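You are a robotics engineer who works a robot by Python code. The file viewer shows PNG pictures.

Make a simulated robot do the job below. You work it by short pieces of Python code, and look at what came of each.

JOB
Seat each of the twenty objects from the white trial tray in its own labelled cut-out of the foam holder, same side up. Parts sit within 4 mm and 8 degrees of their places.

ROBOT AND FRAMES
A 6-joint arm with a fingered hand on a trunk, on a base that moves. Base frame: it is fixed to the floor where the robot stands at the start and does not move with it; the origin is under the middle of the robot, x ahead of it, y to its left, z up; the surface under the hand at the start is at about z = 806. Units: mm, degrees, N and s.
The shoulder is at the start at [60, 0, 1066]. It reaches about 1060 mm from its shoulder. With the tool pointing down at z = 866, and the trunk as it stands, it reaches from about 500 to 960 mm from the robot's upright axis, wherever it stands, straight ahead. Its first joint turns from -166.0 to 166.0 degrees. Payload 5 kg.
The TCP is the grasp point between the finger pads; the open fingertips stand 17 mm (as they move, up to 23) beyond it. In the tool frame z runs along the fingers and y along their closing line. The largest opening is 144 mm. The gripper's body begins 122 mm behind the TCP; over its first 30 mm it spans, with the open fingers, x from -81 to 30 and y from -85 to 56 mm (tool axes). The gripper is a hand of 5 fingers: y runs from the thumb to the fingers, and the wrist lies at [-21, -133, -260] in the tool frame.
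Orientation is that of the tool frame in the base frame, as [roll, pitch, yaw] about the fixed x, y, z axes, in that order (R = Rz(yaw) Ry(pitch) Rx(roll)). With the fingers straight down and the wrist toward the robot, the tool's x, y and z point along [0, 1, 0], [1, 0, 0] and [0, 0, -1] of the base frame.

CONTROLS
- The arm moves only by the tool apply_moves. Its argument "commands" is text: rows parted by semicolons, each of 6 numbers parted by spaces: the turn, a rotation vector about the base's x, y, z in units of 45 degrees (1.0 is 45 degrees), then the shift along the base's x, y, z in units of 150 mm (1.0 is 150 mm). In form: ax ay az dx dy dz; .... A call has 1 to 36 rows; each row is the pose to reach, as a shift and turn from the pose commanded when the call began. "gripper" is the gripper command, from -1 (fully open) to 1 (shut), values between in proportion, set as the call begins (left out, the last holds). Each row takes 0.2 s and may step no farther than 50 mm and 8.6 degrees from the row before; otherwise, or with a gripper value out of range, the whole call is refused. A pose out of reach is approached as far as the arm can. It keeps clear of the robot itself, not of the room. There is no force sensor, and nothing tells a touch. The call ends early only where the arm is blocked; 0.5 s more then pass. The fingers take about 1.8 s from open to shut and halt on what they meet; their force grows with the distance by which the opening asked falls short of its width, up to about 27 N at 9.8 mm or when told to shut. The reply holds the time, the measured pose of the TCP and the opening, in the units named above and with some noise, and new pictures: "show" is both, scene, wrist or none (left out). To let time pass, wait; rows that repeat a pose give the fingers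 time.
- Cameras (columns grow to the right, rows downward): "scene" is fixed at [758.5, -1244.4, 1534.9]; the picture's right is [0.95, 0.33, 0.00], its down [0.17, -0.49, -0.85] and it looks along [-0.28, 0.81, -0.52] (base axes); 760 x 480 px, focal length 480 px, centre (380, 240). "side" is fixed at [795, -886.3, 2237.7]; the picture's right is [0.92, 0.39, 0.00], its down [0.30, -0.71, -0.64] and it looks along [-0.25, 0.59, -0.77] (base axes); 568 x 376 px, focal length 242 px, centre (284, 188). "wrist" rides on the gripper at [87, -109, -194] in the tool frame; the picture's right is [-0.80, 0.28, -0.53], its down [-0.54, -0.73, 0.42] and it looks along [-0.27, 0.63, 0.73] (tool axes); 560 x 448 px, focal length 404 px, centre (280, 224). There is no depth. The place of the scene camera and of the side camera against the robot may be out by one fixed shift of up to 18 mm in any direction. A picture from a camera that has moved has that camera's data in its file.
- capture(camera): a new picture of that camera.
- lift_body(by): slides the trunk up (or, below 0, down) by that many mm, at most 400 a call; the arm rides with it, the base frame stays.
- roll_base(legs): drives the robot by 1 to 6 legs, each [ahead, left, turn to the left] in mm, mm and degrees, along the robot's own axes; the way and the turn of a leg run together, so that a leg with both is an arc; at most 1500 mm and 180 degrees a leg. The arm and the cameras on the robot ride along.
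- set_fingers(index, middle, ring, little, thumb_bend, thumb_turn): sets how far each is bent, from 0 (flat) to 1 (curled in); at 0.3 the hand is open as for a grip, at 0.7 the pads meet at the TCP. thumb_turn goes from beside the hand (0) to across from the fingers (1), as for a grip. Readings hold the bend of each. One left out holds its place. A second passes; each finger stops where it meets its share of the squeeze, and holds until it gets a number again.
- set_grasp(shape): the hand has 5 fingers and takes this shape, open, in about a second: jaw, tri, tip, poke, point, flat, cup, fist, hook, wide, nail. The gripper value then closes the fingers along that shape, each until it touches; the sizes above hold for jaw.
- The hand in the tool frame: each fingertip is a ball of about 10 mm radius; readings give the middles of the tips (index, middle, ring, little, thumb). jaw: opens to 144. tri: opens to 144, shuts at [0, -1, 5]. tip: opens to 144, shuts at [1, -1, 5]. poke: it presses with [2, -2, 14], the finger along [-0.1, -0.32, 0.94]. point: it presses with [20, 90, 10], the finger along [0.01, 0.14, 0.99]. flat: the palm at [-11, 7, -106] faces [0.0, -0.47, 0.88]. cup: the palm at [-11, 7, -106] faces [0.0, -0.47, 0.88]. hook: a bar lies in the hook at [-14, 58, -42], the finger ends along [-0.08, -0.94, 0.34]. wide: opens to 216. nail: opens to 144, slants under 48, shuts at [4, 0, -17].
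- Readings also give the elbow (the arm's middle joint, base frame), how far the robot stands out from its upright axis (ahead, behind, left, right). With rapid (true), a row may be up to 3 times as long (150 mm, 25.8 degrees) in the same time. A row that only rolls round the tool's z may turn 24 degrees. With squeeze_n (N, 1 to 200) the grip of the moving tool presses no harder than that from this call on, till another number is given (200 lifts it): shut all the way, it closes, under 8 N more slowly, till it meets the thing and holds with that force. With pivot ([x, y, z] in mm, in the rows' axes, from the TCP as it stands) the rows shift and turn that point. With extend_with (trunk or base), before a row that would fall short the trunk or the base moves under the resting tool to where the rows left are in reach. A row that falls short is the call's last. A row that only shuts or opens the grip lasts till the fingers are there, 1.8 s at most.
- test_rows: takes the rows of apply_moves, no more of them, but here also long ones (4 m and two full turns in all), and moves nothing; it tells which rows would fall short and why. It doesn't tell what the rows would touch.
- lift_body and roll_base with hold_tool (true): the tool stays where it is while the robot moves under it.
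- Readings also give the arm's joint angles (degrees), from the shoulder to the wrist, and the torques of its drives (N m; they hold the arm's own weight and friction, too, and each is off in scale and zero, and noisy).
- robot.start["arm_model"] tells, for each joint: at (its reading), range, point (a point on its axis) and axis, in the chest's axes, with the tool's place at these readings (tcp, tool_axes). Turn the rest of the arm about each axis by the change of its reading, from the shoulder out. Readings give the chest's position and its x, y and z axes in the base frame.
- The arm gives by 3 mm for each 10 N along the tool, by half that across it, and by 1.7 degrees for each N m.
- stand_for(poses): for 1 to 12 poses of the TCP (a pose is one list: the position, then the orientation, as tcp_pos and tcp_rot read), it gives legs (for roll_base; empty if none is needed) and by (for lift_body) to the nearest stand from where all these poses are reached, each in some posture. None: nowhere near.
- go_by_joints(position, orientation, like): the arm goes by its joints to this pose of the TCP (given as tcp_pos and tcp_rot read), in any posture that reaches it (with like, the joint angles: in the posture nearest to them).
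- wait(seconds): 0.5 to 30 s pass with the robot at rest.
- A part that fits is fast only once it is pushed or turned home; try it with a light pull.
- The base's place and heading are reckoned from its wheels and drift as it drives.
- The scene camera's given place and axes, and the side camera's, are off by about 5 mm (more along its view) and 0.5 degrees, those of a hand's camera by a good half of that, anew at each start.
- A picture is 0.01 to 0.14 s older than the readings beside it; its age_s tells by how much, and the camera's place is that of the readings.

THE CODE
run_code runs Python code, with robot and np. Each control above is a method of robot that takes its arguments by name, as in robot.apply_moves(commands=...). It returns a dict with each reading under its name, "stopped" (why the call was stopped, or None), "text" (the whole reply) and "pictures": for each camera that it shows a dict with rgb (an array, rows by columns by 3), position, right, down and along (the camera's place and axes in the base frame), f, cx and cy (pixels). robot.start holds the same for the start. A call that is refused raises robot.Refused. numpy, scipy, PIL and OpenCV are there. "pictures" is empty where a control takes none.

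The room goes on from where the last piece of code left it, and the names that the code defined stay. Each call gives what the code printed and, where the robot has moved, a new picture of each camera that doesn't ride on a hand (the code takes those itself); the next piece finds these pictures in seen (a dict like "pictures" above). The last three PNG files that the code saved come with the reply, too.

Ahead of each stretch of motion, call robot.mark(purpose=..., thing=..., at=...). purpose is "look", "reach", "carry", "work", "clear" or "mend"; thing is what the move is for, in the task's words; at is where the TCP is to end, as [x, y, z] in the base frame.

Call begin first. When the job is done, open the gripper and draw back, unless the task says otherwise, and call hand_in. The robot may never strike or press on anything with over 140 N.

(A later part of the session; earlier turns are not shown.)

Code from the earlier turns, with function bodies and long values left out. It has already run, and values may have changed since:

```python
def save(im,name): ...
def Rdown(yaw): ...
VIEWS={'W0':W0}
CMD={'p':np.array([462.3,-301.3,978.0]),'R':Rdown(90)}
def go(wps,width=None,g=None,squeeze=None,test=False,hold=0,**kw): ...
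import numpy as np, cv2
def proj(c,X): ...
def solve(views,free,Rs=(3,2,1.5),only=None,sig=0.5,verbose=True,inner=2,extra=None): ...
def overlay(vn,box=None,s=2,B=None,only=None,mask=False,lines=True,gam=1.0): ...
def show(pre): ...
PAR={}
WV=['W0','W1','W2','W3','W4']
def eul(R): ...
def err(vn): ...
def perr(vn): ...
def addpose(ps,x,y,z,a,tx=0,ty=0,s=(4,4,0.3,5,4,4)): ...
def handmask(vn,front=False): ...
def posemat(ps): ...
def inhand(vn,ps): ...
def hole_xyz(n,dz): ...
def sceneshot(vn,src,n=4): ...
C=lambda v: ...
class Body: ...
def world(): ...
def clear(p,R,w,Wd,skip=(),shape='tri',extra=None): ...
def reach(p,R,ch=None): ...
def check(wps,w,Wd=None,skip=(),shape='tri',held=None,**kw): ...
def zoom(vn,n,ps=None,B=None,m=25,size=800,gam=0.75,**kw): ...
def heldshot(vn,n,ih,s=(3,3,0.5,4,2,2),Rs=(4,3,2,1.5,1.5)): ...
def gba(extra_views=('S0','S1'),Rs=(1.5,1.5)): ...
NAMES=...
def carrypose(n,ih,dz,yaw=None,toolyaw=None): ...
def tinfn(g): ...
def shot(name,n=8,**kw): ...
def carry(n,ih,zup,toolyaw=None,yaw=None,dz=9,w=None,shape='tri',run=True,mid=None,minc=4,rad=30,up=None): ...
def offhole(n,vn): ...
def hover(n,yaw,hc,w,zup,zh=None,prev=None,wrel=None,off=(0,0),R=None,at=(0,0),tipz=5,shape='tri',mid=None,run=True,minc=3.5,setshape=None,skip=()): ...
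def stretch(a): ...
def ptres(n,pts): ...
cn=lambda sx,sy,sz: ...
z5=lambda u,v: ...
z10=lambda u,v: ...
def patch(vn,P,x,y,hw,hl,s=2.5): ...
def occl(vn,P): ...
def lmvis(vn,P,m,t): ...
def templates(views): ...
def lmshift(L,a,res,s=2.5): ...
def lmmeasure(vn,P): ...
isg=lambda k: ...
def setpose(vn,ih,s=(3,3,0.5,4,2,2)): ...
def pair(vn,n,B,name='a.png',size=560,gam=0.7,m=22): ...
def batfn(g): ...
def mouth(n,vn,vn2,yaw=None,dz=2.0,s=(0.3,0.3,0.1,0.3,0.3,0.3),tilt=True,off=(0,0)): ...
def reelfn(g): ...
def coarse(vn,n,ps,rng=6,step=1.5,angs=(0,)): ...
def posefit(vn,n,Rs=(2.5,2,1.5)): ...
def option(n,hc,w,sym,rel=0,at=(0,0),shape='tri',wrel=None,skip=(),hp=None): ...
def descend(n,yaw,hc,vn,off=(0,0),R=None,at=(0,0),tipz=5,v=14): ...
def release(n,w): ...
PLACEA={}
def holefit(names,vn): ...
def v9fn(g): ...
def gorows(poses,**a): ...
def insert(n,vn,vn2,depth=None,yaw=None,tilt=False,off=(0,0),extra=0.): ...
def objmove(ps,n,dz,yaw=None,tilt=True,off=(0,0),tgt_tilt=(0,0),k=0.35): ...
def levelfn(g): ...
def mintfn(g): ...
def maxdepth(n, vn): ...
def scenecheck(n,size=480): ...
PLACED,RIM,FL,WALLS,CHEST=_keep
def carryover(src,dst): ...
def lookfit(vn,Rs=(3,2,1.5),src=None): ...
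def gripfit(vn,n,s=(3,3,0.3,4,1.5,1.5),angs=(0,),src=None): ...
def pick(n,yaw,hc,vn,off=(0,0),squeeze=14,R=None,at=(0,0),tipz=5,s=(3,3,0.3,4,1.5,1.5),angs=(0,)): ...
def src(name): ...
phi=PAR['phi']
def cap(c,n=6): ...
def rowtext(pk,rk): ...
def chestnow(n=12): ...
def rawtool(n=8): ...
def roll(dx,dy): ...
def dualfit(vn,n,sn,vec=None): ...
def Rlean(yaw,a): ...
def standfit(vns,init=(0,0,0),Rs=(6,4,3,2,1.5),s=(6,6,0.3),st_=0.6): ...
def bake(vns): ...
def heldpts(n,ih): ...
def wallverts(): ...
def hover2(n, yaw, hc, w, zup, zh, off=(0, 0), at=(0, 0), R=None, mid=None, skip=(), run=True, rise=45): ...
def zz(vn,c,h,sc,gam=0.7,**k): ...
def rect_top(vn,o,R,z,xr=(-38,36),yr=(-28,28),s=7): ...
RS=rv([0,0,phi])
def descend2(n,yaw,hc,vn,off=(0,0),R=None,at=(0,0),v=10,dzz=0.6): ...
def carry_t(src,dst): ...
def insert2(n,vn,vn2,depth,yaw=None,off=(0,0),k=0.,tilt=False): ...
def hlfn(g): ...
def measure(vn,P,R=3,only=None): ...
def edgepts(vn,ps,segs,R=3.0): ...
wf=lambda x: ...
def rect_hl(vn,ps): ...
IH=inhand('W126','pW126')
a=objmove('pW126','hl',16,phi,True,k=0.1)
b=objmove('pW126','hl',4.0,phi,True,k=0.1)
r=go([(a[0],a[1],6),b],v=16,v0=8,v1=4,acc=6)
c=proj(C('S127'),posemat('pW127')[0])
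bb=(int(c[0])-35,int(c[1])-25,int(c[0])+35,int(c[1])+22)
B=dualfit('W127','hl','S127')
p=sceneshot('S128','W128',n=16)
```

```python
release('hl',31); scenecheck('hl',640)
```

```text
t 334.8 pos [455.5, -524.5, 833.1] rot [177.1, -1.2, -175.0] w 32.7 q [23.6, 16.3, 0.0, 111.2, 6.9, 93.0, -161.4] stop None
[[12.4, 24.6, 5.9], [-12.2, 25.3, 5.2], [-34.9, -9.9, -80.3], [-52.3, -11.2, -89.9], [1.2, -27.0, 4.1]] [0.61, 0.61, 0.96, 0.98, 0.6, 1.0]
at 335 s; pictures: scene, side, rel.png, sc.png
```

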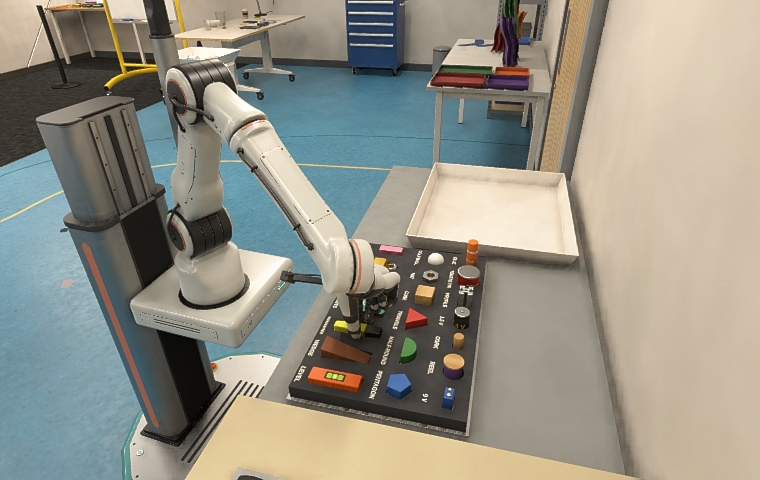

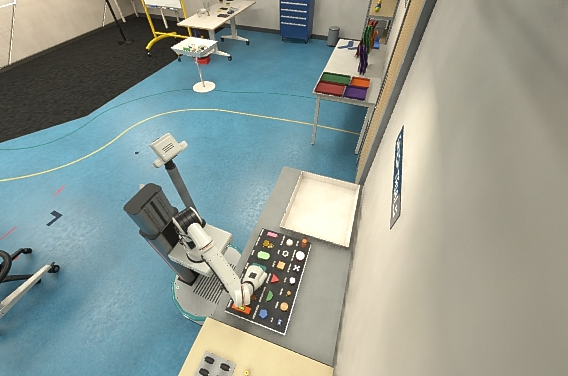

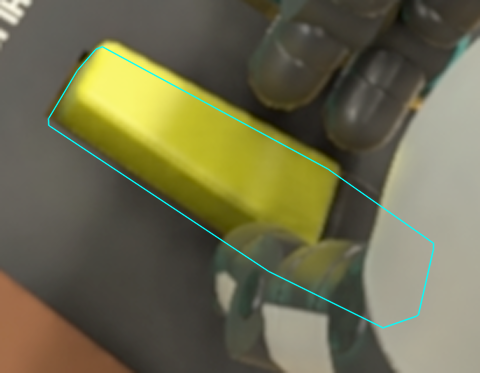

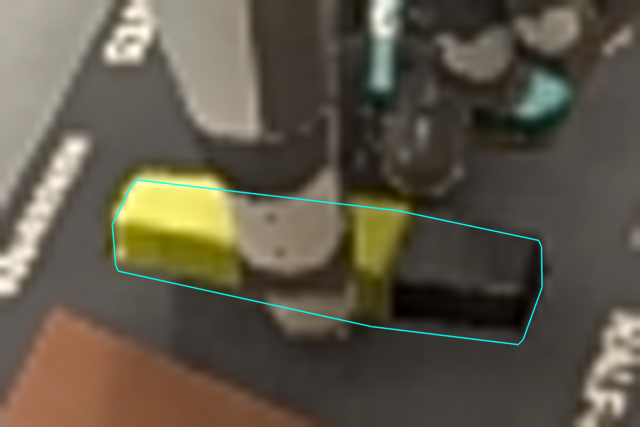

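```python
up=CMD['p']+[0,0,62]
robot.mark(purpose='clear',thing=NAMES['hl'],at=up.round().tolist())
r=go([(up,CMD['R'])],v=24,v0=8,v1=14,acc=10)
p=shot('W129'); carry_t('W128','W129'); B=solve(['W129'],lambda k:k.startswith('W129:'),Rs=(3,2,1.5),inner=1); perr('W129')
p['posed']=[(n,'p9'+n) for n in PLACED if 'p9'+n+'.x' in PAR]; p['skip']=set(PLACED)
save(overlay('W129',(0,0,560,448),2,gam=0.8),'a.png')
oS=hole_xyz('hl',-PAR['h_hl.dep']); h=PAR['hl.h']
save(np.vstack([rect_top('W129',oS,RS,h,xr=(-60,60),yr=(-24,20),s=8),rect_top('W126',hole_xyz('hl',0),RS,0,xr=(-60,60),yr=(-24,20),s=8),rect_top('W127',*posemat('pW127'),h,xr=(-60,60),yr=(-24,20),s=8)]),'b.png')
p=sceneshot('S129','W129',n=16); p['placed']=set(PLACED); p['held']=None; carry_t('S126','S129')
save(np.hstack([overlay('S129',bb,10,gam=0.7,lines=False),overlay('S129',bb,10,gam=0.7,only=['hl','wedge','mints'])]),'dual.png'); print([n for n in PLACED if 'p9'+n+'.x' not in PAR])
```

```text
t 336.2 pos [455.9, -525.9, 891.3] rot [177.0, -1.1, -174.8] w 31.4 q [23.7, 11.8, 0.0, 107.8, 2.5, 101.7, -160.9] stop None
{'W129': (9, 0.08)} W129:0/0.00
W129 err [-3.63 -0.75 -1.37] [0.22 0.48 0.24]
['glue', 'tin', 'profile', 'bat', 'reel']
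at 336 s; pictures: scene, side, a.png, b.png, dual.png
```

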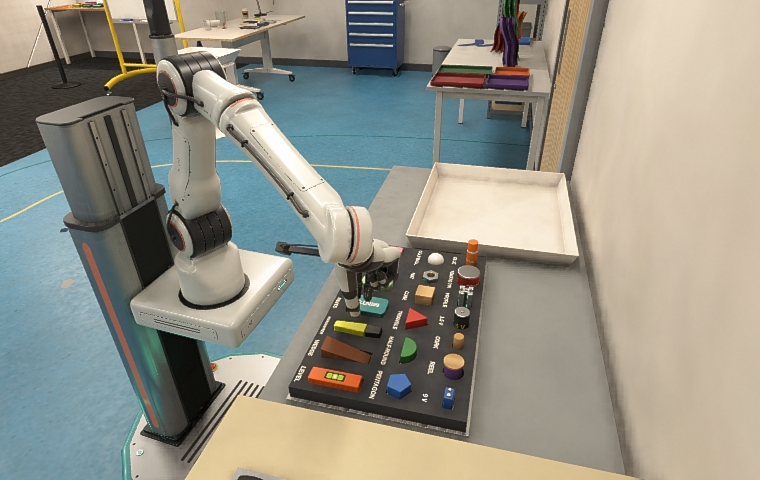

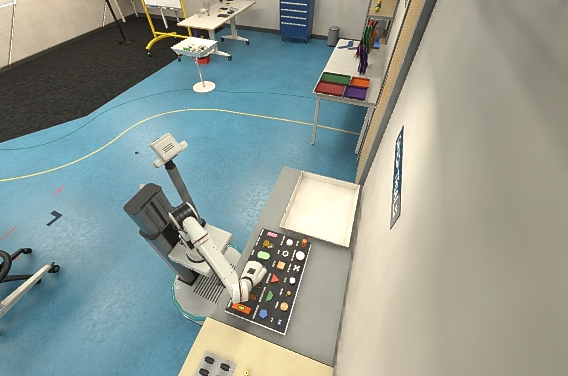

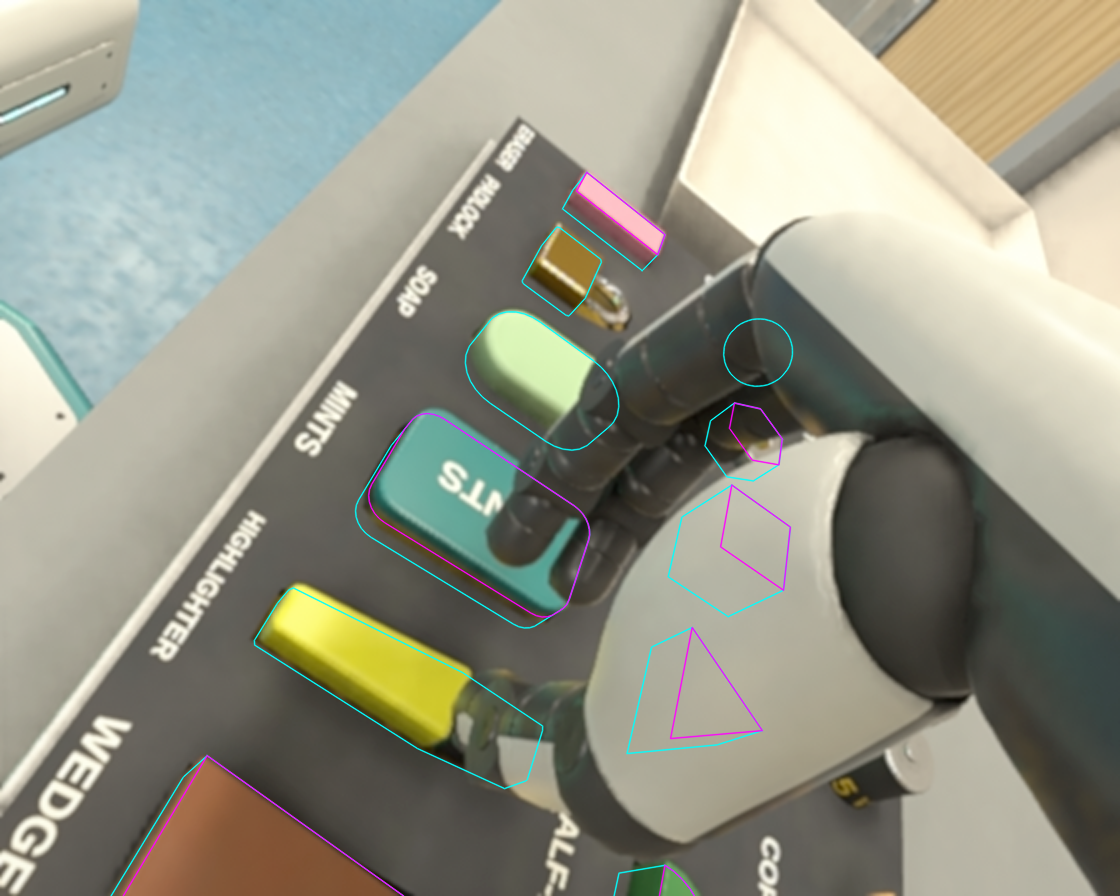

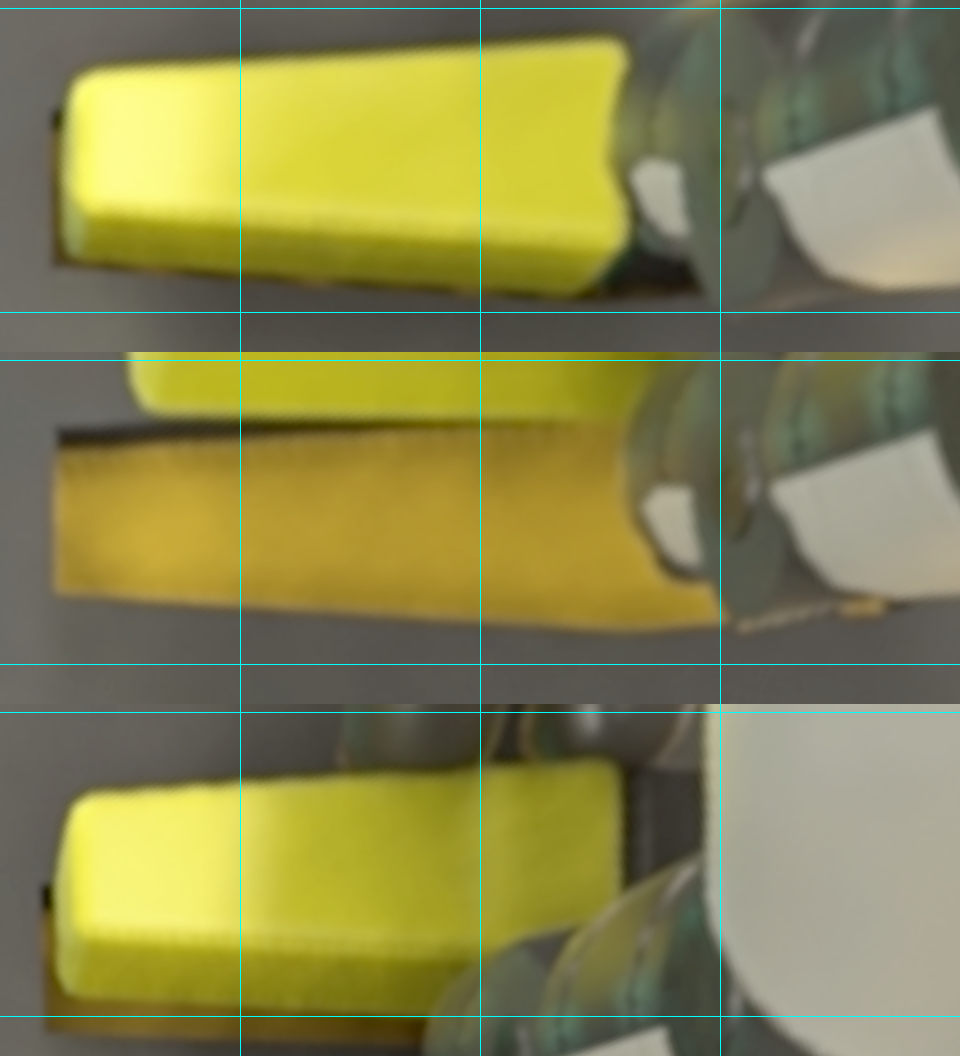

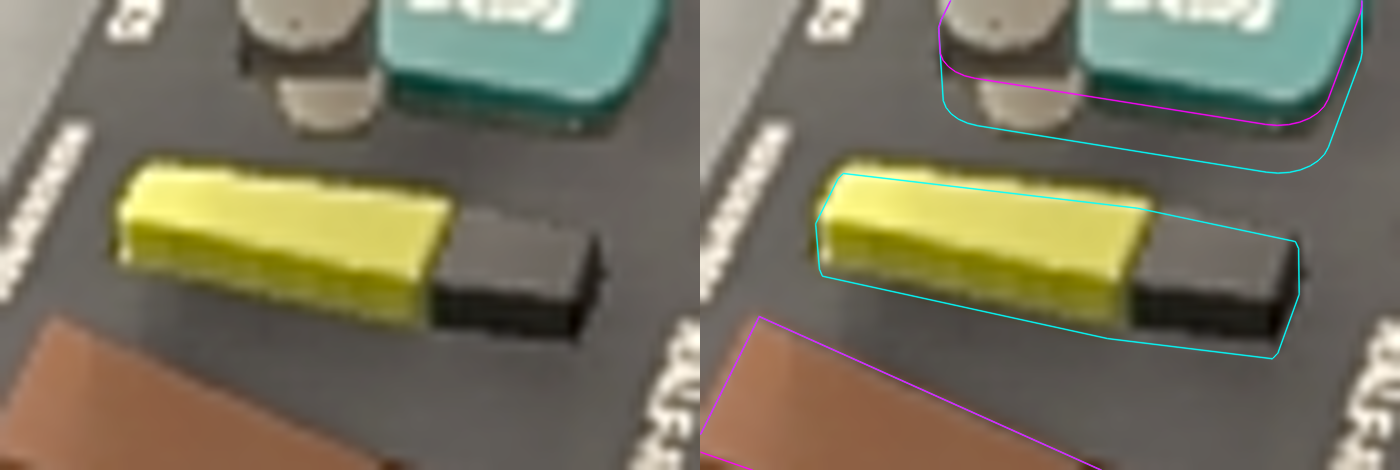

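```python
for n in PLACED:
    print(n,{k.split('.')[1]:round(float(PAR[k]),1) for k in PAR if k.startswith(n+'.') and k.split('.')[1] not in('x','y')},'| hole',{k.split('.')[1]:round(float(PAR[k]),1) for k in PAR if k.startswith('h_'+n+'.')},PLACEA.get(n,0))
    addpose('p9'+n,*hole_xyz(n,-PAR['h_'+n+'.dep']),PAR['phi']+PLACEA.get(n,0))
p=VIEWS['S129']; p['posed']=[(n,'p9'+n) for n in PLACED]; p['skip']=set(PLACED)
save(overlay('S129',(285,230,495,435),6,gam=0.8,lines=False),'a.png'); save(overlay('S129',(285,230,495,435),6,gam=0.8,only=list(PLACED)),'b.png')
```

```text
glue {'d': 25.8, 'h': 87.4} | hole {'x': 639.0, 'y': -194.2, 'dep': 21.7, 'd': 27.7} 0
tin {'d': 53.8, 'h': 49.1, 'z1': 2.9, 'z2': 45.0, 'd2': 53.6} | hole {'x': 645.1, 'y': -276.9, 'dep': 19.0, 'd': 56.2} 0
profile {'a': 2.7, 'l': 30.0, 'h': 59.0} | hole {'x': 651.8, 'y': -361.1, 'dep': 22.8, 'l': 32.3} 0
bat {'d': 33.1, 'h': 56.3, 'z1': 0.5, 'z2': 55.7, 'd2': 33.7} | hole {'x': 657.4, 'y': -435.4, 'dep': 22.6, 'd': 34.8} 0
reel {'d': 38.3, 'h': 47.8, 'dt': 34.0, 'z1': 4.4} | hole {'x': 667.7, 'y': -577.0, 'dep': 18.2, 'd': 41.2} 0
golf {'d': 42.6} | hole {'x': 547.9, 'y': -209.1, 'dep': 22.7, 'd': 45.2} 0
cube {'a': -50.7, 'l': 39.0, 'h': 38.1} | hole {'x': 560.4, 'y': -374.9, 'dep': 14.3, 'l': 42.6} -90
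pent {'a': 23.0, 'R': 23.7, 'h': 27.6} | hole {'x': 578.8, 'y': -650.2, 'dep': 10.8, 'R': 25.7} 0
tri {'a': 65.3, 'R': 29.3, 'h': 28.2} | hole {'x': 559.7, 'y': -462.7, 'dep': 11.0, 'R': 32.6} 0
half {'a': -58.4, 'w': 54.7, 'l': 26.8, 'h': 27.5} | hole {'x': 573.9, 'y': -558.0, 'dep': 11.0, 'w': 59.1, 'l': 30.6} 0
level {'a': 58.1, 'l': 97.8, 'w': 28.5, 'h': 22.8, 'vl': 38.9, 'vw': 17.2, 'vx': 0.3} | hole {'x': 460.2, 'y': -668.8, 'dep': 10.7, 'l': 102.7, 'w': 32.5} 0
mints {'a': 40.8, 'l': 90.4, 'w': 54.0, 'r': 11.4, 'h': 19.6, 'zl': 13.9, 'b': 0.4} | hole {'x': 443.4, 'y': -446.5, 'dep': 9.7, 'l': 94.8, 'w': 59.4, 'r': 15.6} 0
soap {'a': 24.0, 'l': 76.5, 'w': 44.8, 'r': 21.9, 'h': 23.7, 'b': 3.0} | hole {'x': 437.2, 'y': -357.4, 'dep': 10.9, 'l': 79.5, 'w': 48.8, 'r': 24.2} 0
eraser {'a': 25.3, 'l': 61.2, 'w': 23.6, 'h': 15.3} | hole {'x': 425.2, 'y': -207.0, 'dep': 5.5, 'l': 64.9, 'w': 27.1} 0
wedge {'a': -86.0, 'l': 95.3, 'w': 39.3, 'w2': 27.7, 'h': 31.5, 'h2': 3.3} | hole {'x': 454.8, 'y': -595.2, 'dep': 9.7, 'l': 98.0, 'w': 42.8, 'w2': 30.1} 0
cork {'d': 20.2, 'h': 42.1} | hole {'x': 662.6, 'y': -504.8, 'dep': 16.3, 'd': 22.7} 0
nut {'a': -12.4, 'R': 21.0, 'h': 20.2} | hole {'x': 554.3, 'y': -293.3, 'dep': 9.7, 'R': 22.5} -60
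padlock {'a': 210.1, 'l': 31.6, 'w': 38.4, 'h': 17.8} | hole {'x': 430.7, 'y': -276.7, 'dep': 8.0, 'l': 65.7, 'w': 43.0, 'x2': 2.9, 'x1': 24.3, 'w1': 30.8, 'w2': 13.6} 0
v9 {'a': -49.1, 'l': 16.3, 'w': 25.5, 'h': 42.1} | hole {'x': 673.4, 'y': -652.2, 'dep': 18.6, 'l': 19.5, 'w': 28.7} 0
hl {'a': 233.1, 'l': 102.9, 'xm': 14.9, 'w': 16.9, 'wm': 25.2, 'w2': 20.6, 'h': 15.1, 'rr': 0.2, 'eb': 0.9} | hole {'x': 449.6, 'y': -524.4, 'dep': 5.9, 'l': 106.8, 'xm': 17.9, 'w': 20.9, 'wm': 29.9, 'w2': 24.6} 0
at 336 s; pictures: a.png, b.png
```

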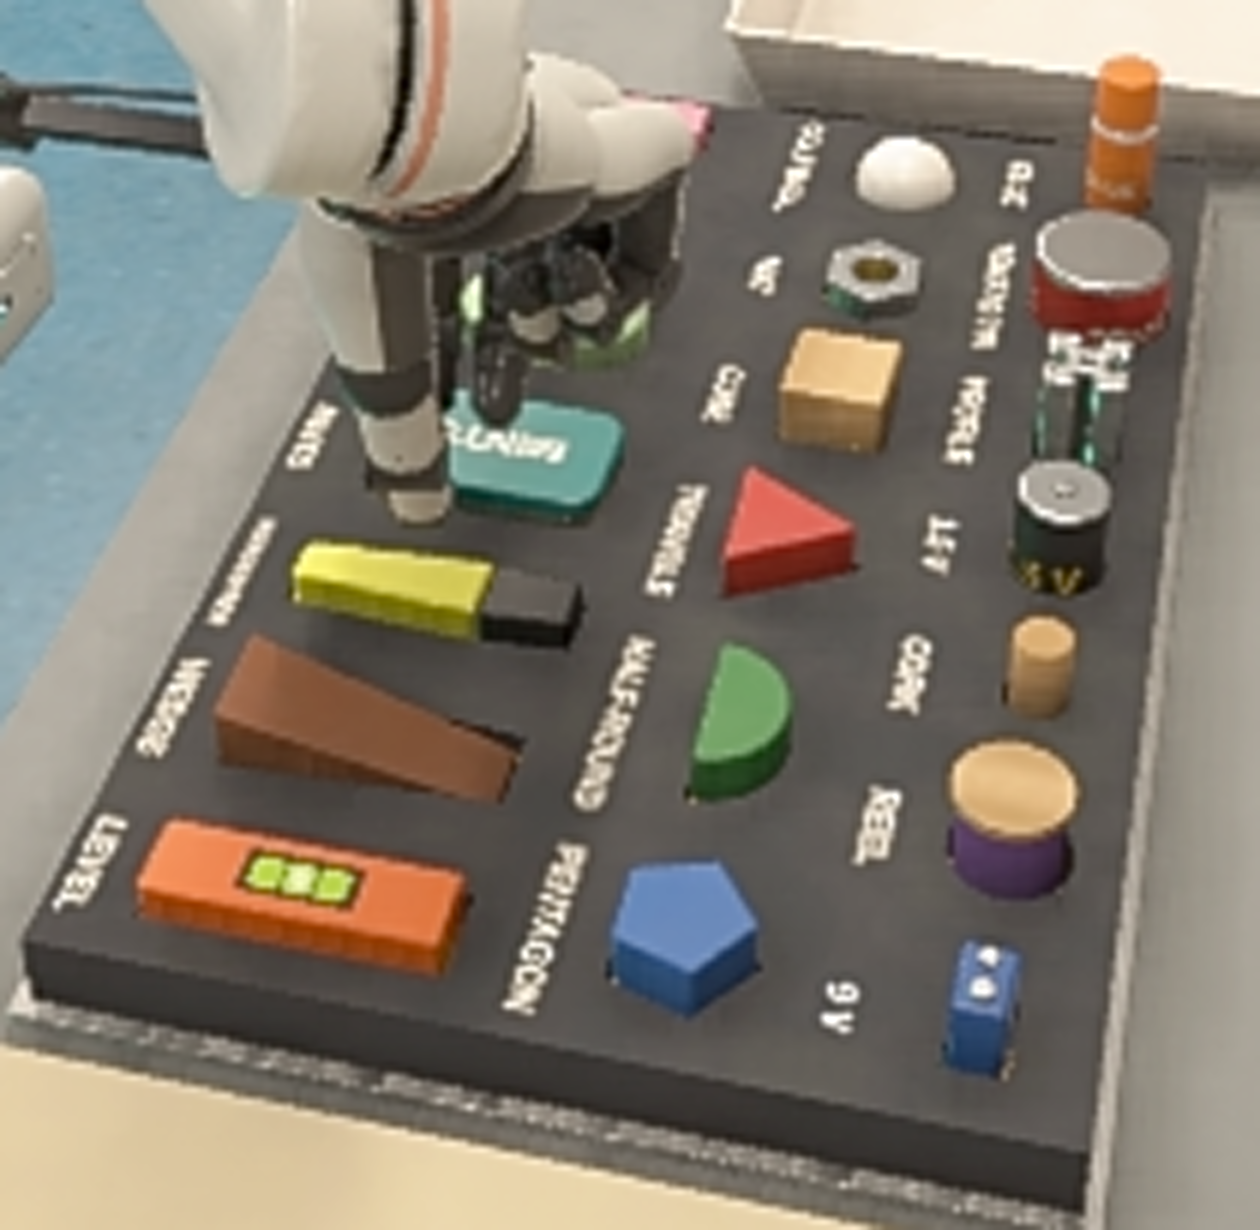

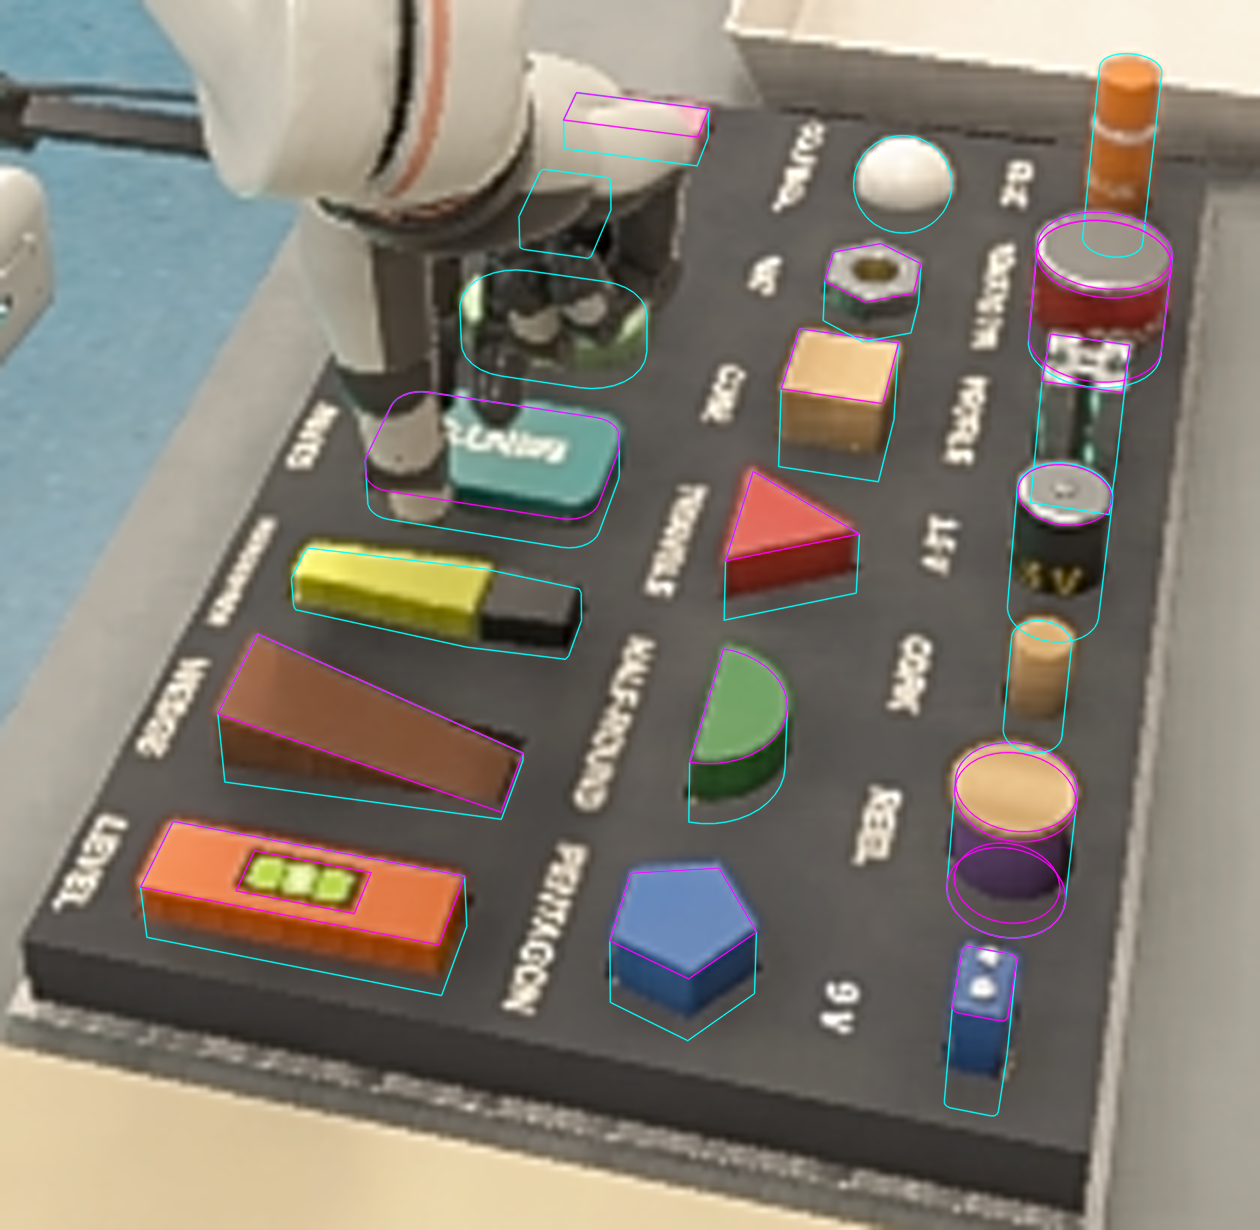

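```python
fin=np.array([395,-500,1030.]); wps=[(CMD['p']+[0,0,50],CMD['R'],40),(fin,Rdown(170))]
print(check(wps,144)); print(go(wps,test=True))
robot.mark(purpose='clear',thing='foam holder',at=fin.round().tolist())
r=go(wps,g=-1,v=34,v0=12,v1=8,acc=12); print(r['fingertips'])
p=sceneshot('S130',None,n=20); p['placed']=set(PLACED); p['held']=None; carry_t('S126','S130'); p['posed']=[(n,'p9'+n) for n in PLACED]; p['skip']=set(PLACED)
save(overlay('S130',(285,230,495,435),6,gam=0.8,only=list(PLACED)),'b.png')
p=shot('W130'); carry_t('W129','W130'); B=solve(['W130'],lambda k:k.startswith('W130:'),Rs=(3,2,1.5),inner=1); perr('W130'); p['posed']=[(n,'p9'+n) for n in PLACED]; p['skip']=set(PLACED)
save(overlay('W130',(0,0,560,448),2.4,gam=0.8),'a.png')
```

```text
clearance (51.7, 'wedge', 'thumb', [458.0, -520.0, 893.0]) unreach []
(51.7, True)
('every row is in reach\nfingertips at the last pose, as now bent (base frame): [[385.0, -478.0, 1023.0], [409.0, -482.0, 1024.0], [426.0, -521.0, 1107.0], [441.0, -526.0, 1117.0], [388.0, -532.0, 1025.0]]', 6)
t 338.1 pos [392.2, -504.7, 1028.8] rot [-179.9, -0.4, 169.6] w 136.4 q [25.9, -11.1, 0.0, 112.2, -0.4, 110.2, -144.6] stop None
[[12.4, 81.0, 5.5], [-11.6, 82.0, 6.0], [-34.9, -9.8, -78.7], [-51.4, -12.0, -88.1], [-0.4, -82.0, 2.2]]
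{'W130': (10, 0.22)} W130:0/0.00
W130 err [-3.18  0.31 -2.23] [-0.08  0.59  0.16]
at 340 s; pictures: scene, side, b.png, a.png
```

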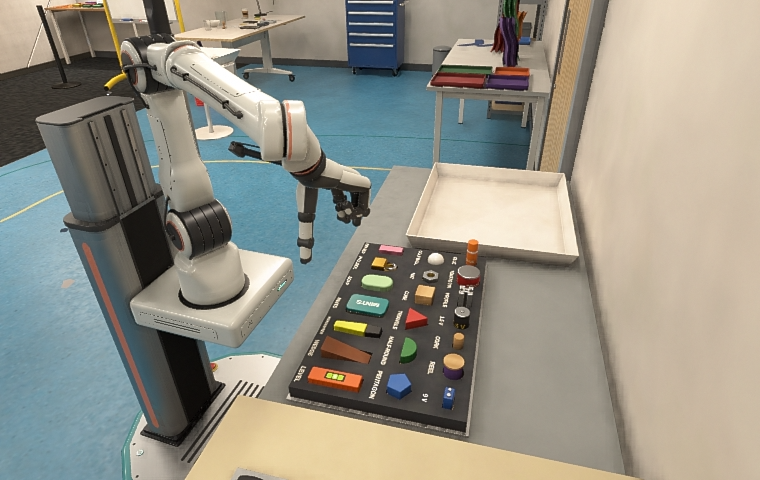

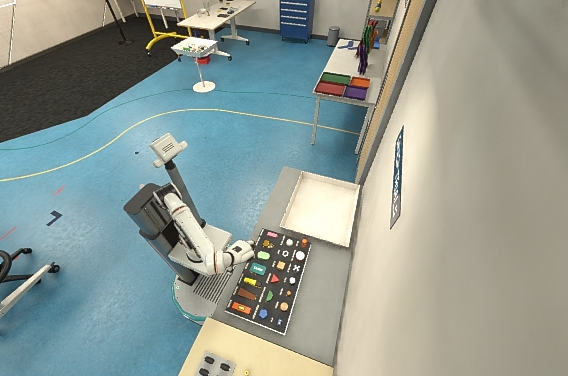

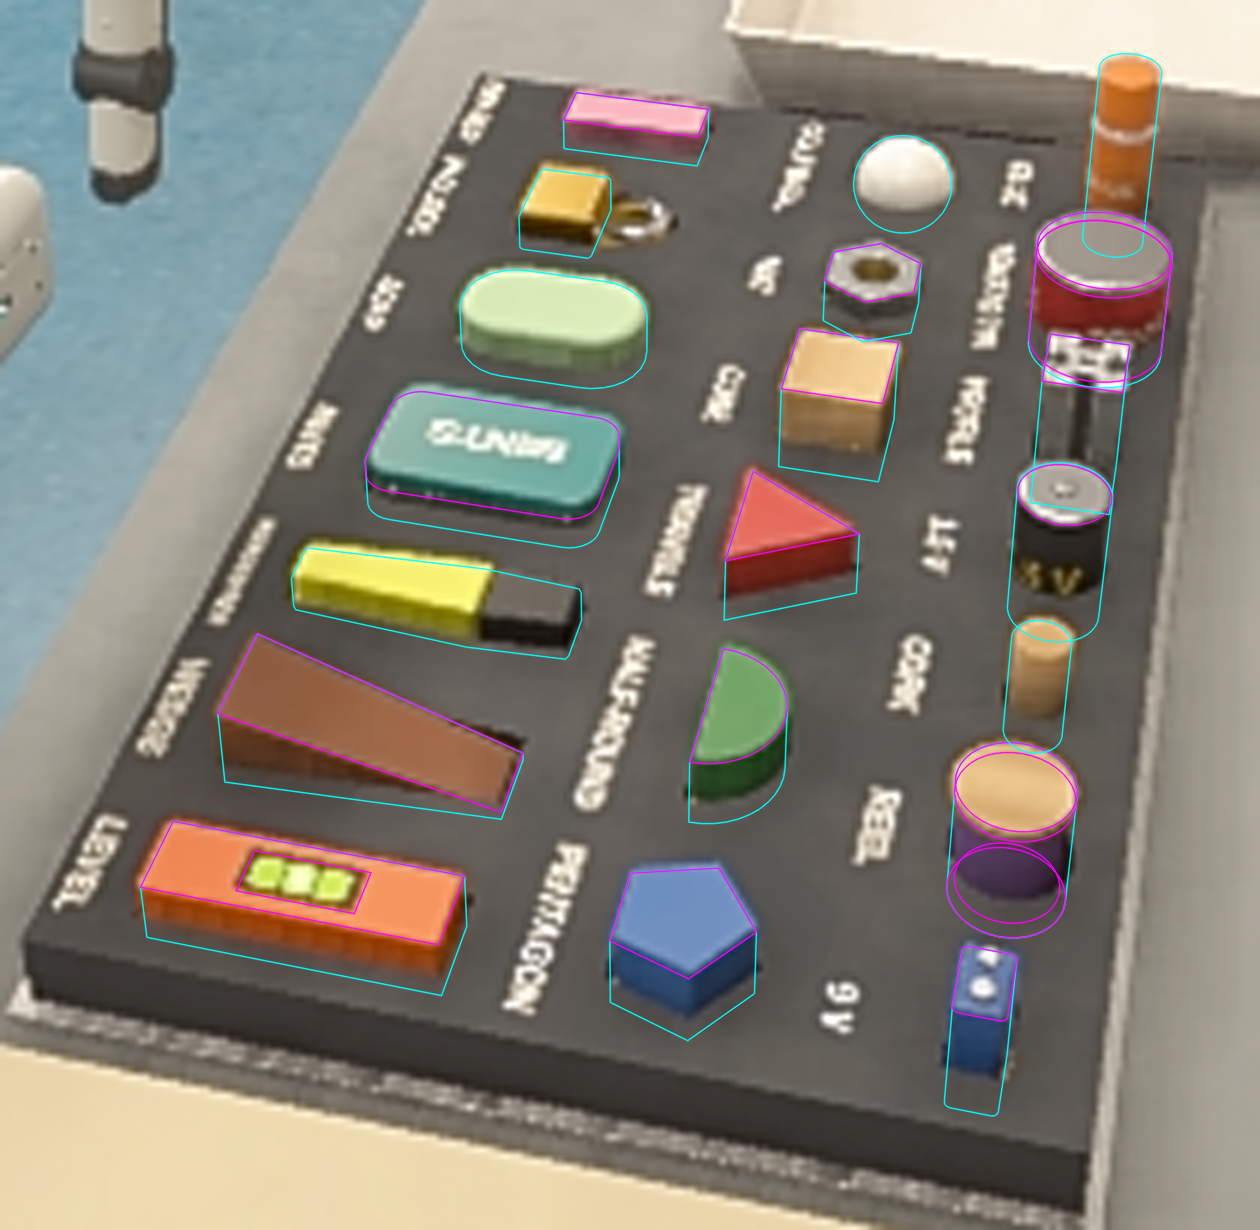

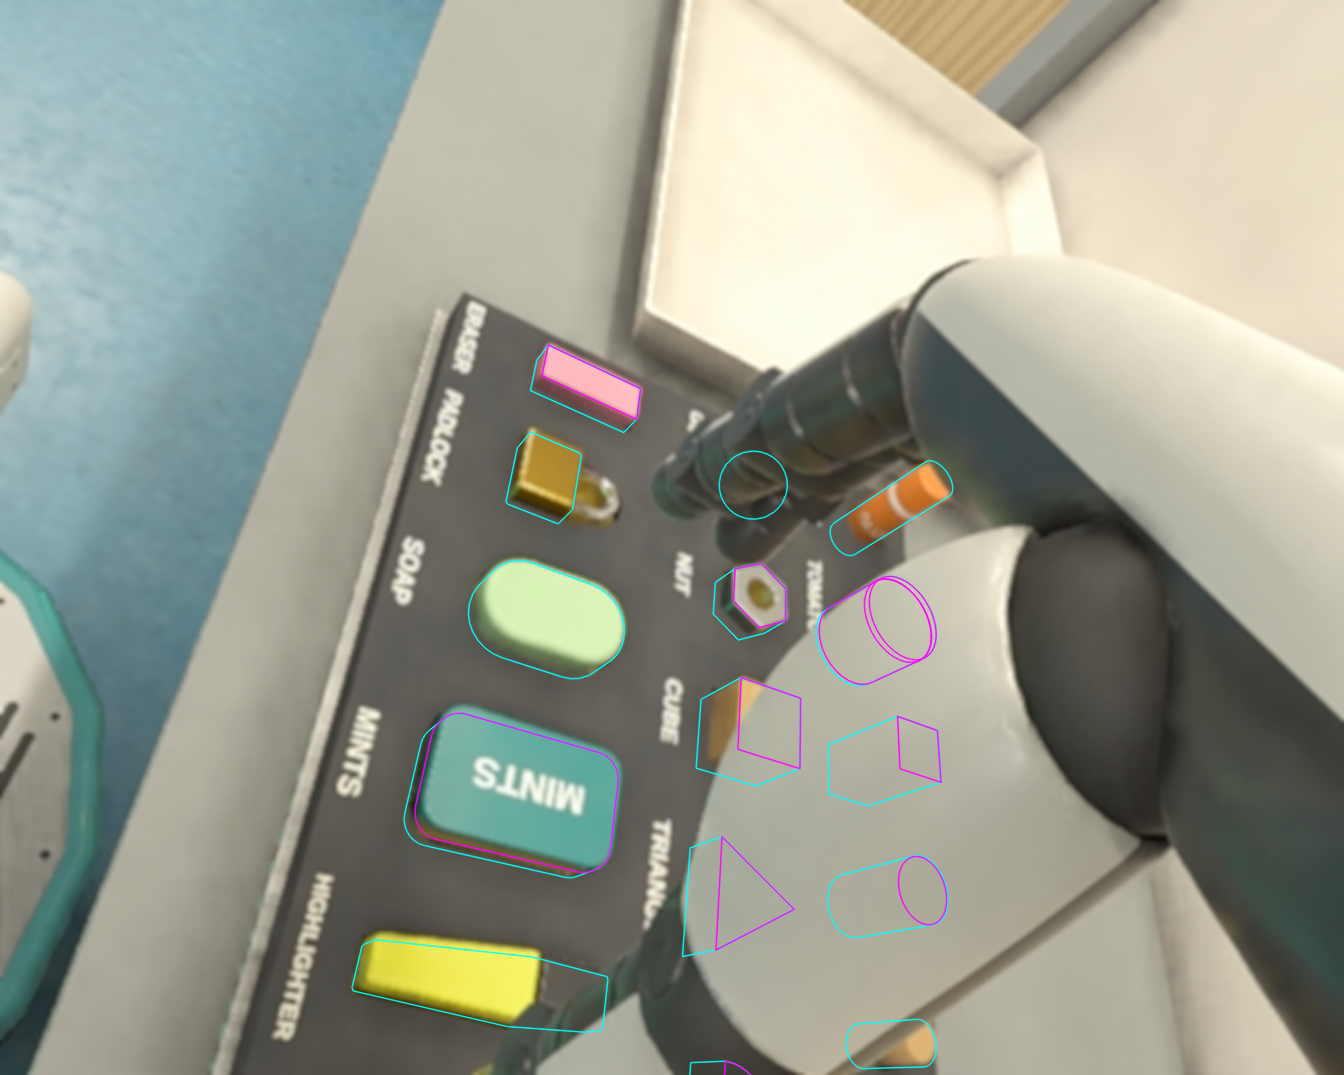

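```python
def rect2(vn,n,z,xr,yr,s=6,box=None):
    o=hole_xyz(n,0); xs=np.arange(xr[0],xr[1],1/s); ys=np.arange(yr[1],yr[0],-1/s); X,Y=np.meshgrid(xs,ys)
    Pw=np.c_[X.ravel(),Y.ravel(),np.full(X.size,z)]@RS.T+o; uv=proj(C(vn),Pw).reshape(*X.shape,2).astype(np.float32)-0.5
    a=cv2.remap(VIEWS[vn]['rgb'],uv[...,0],uv[...,1],cv2.INTER_CUBIC); a=(255*(a/255.)**0.65).astype(np.uint8)
    for (l,w,col) in box or []:
        cv2.rectangle(a,(int((-l/2-xr[0])*s),int((yr[1]-w/2)*s)),(int((l/2-xr[0])*s),int((yr[1]+w/2)*s)),col,1)
    cv2.putText(a,vn+' z%.0f'%z,(4,14),0,0.5,(255,255,255),1); return a
n='mints'; zt_=PAR['mints.h']-PAR['h_mints.dep']; bx=[(PAR['mints.l'],PAR['mints.w'],(255,0,255))]; bh=[(PAR['h_mints.l'],PAR['h_mints.w'],(0,255,255))]
print([v for v in VIEWS if VIEWS[v].get('held')=='mints' or v=='Rmints'])
cand=[v for v in WV if 'mints' not in VIEWS[v].get('placed',()) and VIEWS[v].get('held')!='mints']
good=[]
for v in cand:
    c=C(v); X=hole_xyz('mints',0)+np.array([[-47,-30,0],[47,-30,0],[47,30,0],[-47,30,0],[0,0,0]])@RS.T; d=(X-c['position'])@c['along']; uv=proj(c,X)
    if d.min()>60 and uv.min()>0 and uv[:,0].max()<560 and uv[:,1].max()<448: good.append((v,round(d.mean()),int(sum(handmask(v)[int(u[1]),int(u[0])]>0 for u in uv))))
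print(good)
xr,yr=(-56,56),(-38,38)
save(np.vstack([np.hstack([rect2('W130',n,zt_,xr,yr,box=bx),rect2('W130',n,0,xr,yr,box=bh)]),np.hstack([rect2('W129',n,zt_,xr,yr,box=bx),rect2('W129',n,0,xr,yr,box=bh)]),np.hstack([rect2('S130',n,zt_,xr,yr,box=bx),rect2('S0',n,0,xr,yr,box=bh)])]),'a.png')
```

```text
['W73', 'W74', 'W75', 'Rmints']
[]
at 340 s; pictures: a.png
```

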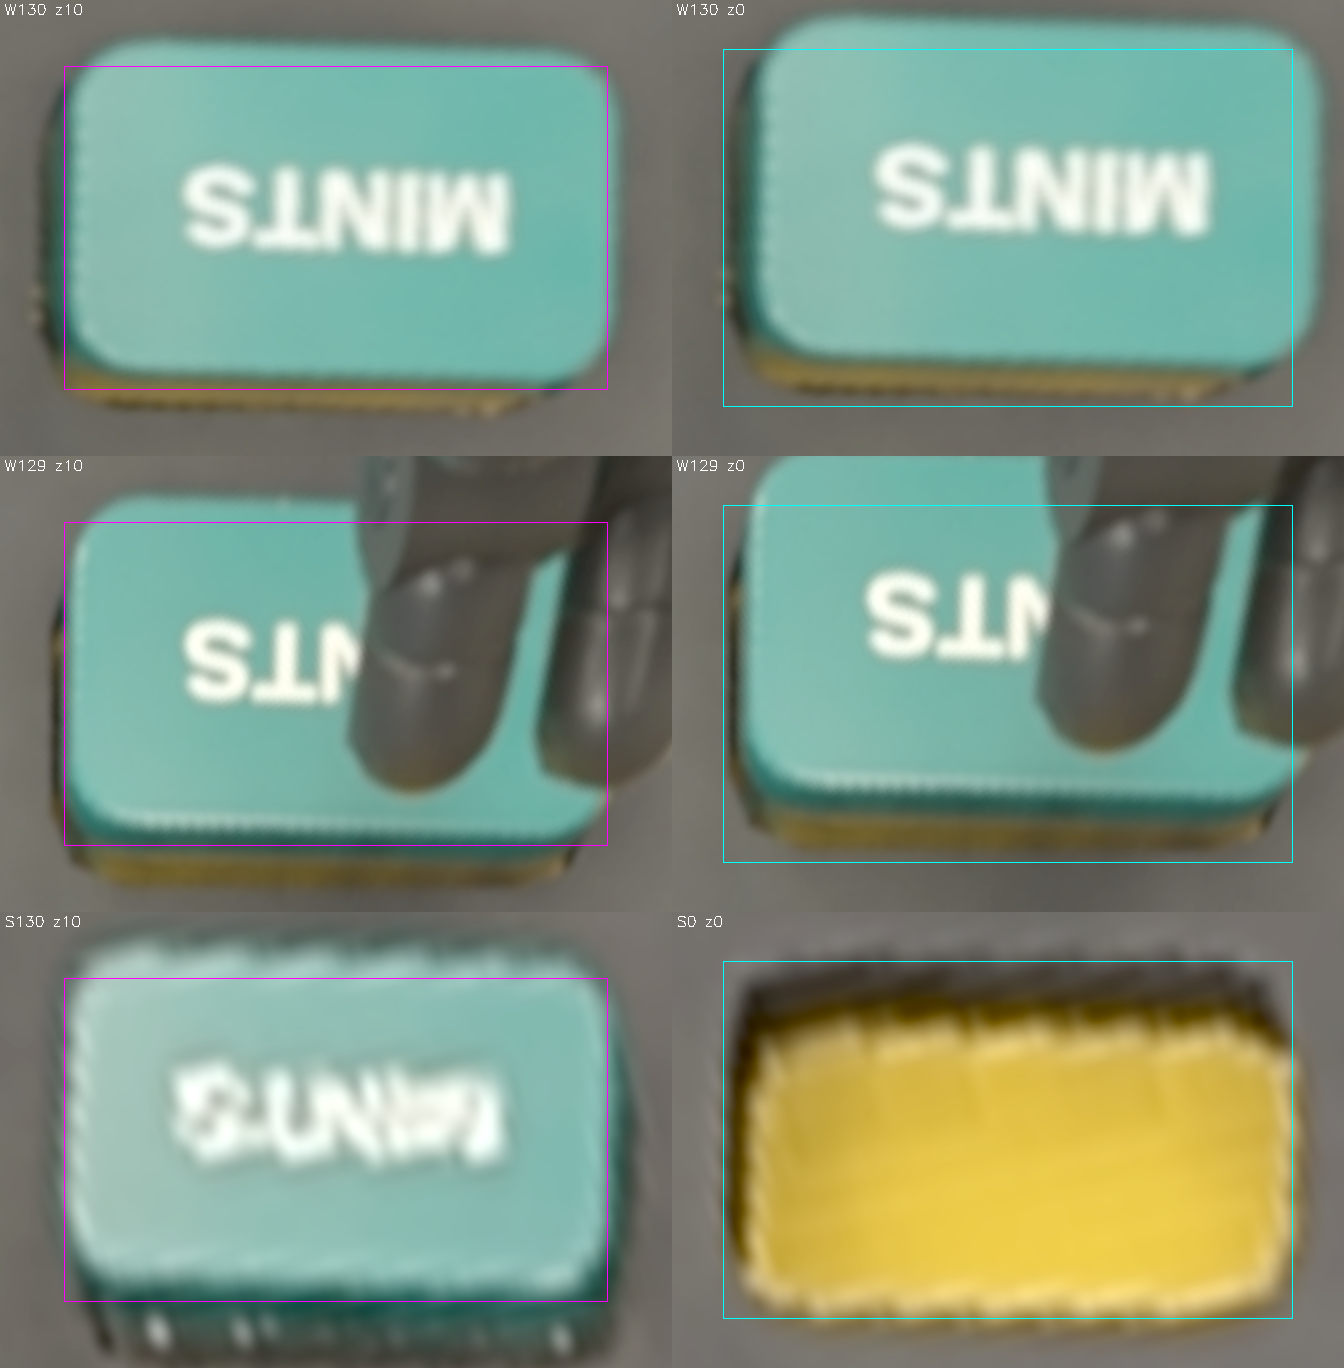

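```python
n='hl'; z=PAR['hl.h']-PAR['h_hl.dep']; bx=[(PAR['hl.l'],PAR['hl.wm'],(255,0,255))]; bh=[(PAR['h_hl.l'],PAR['h_hl.wm'],(0,255,255))]; xr,yr=(-60,60),(-24,24)
save(np.vstack([np.hstack([rect2(v,n,z,xr,yr,box=bx),rect2(u,n,0,xr,yr,box=bh)]) for v,u in(('W130','W130'),('W129','W94'),('S130','S126'))]),'a.png')
n='padlock'; z=PAR['padlock.h']-PAR['h_padlock.dep']-0.6; bx=[(62,PAR['padlock.w'],(255,0,255))]; bh=[(PAR['h_padlock.l'],PAR['h_padlock.w'],(0,255,255))]; xr,yr=(-40,40),(-30,30)
save(np.vstack([np.hstack([rect2(v,n,z,xr,yr,box=bx) for v in('W125','W130','S130')]),np.hstack([rect2(v,n,0,xr,yr,box=bh) for v in('W125','W111','S111')])]),'b.png')
```

```text
at 340 s; pictures: a.png, b.png
```

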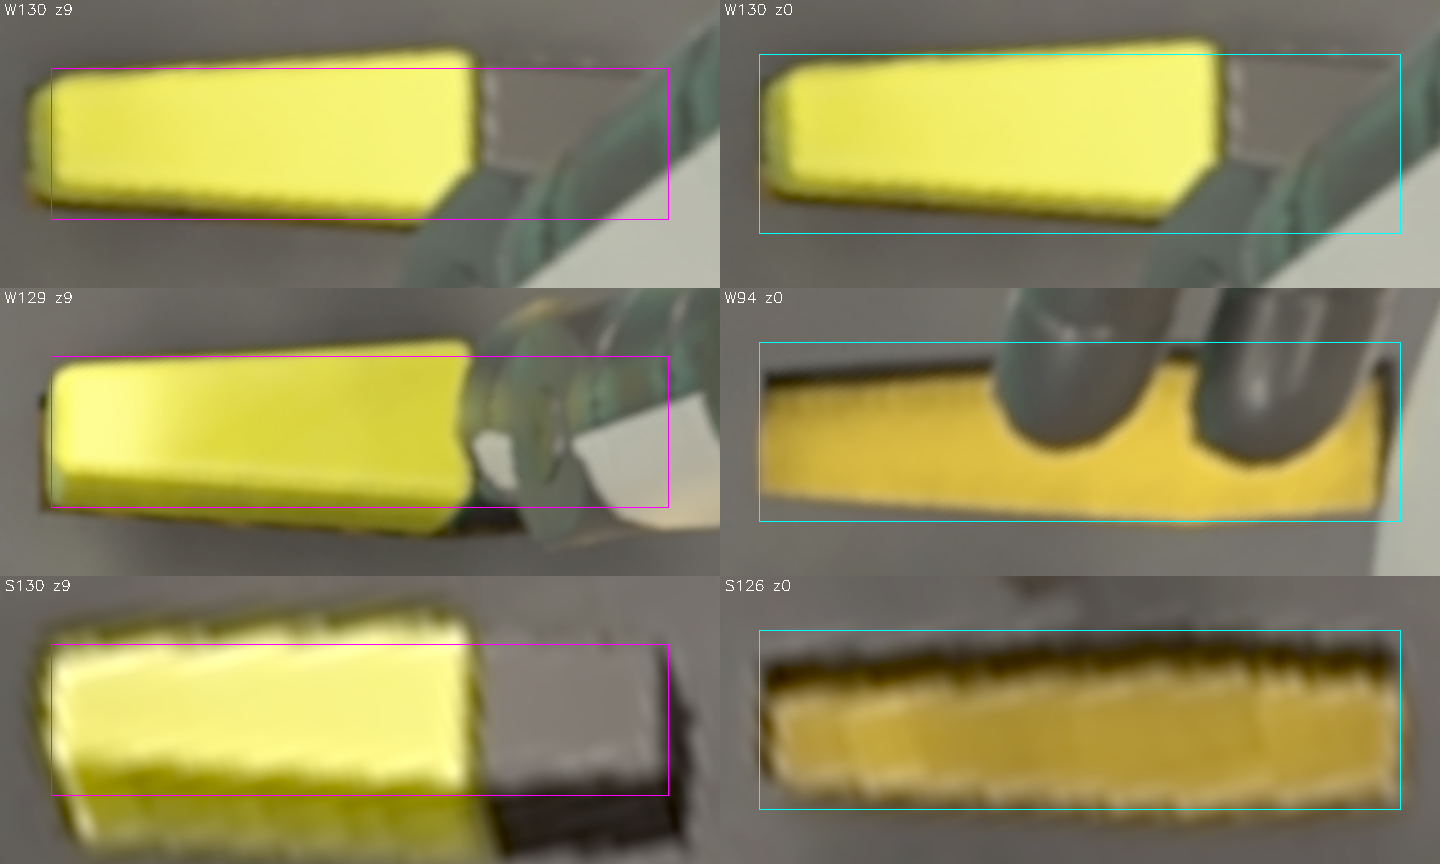

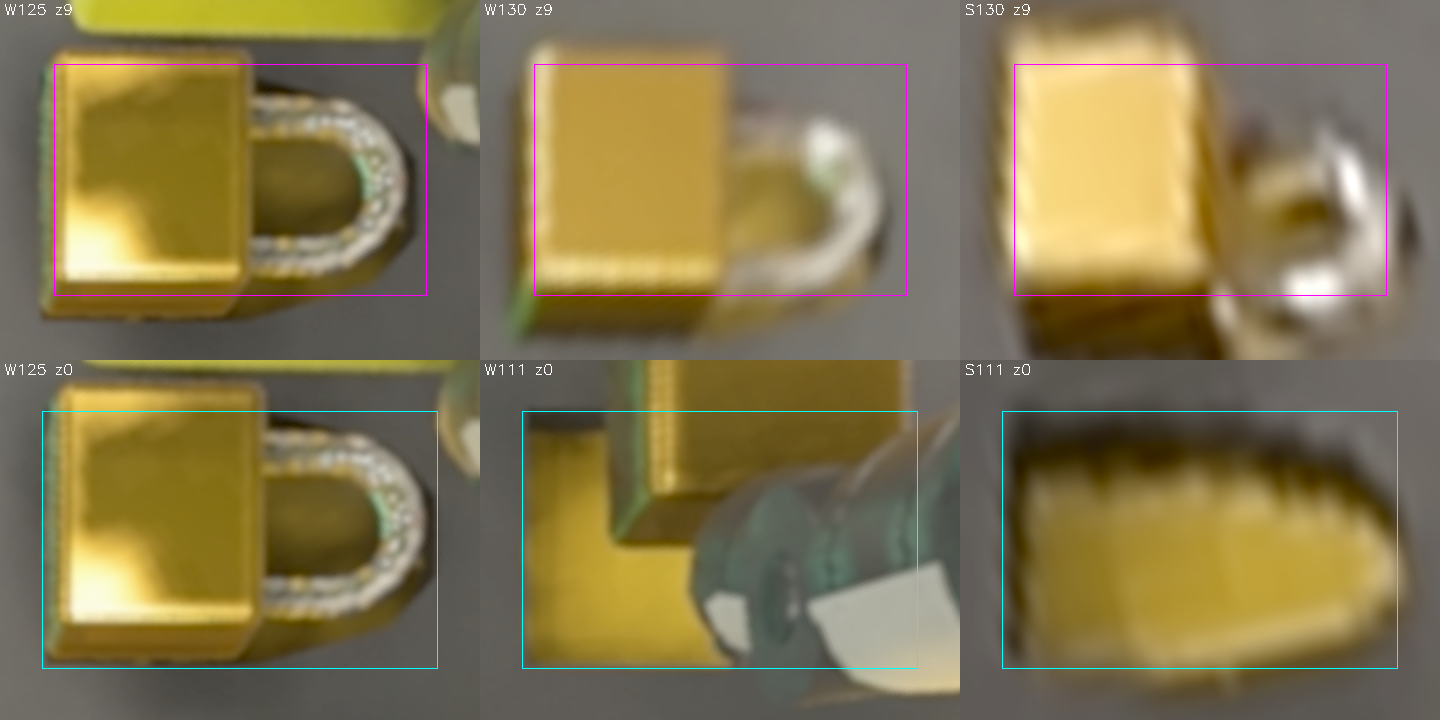

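Request:
hand_in()

```text
Handed in.
```

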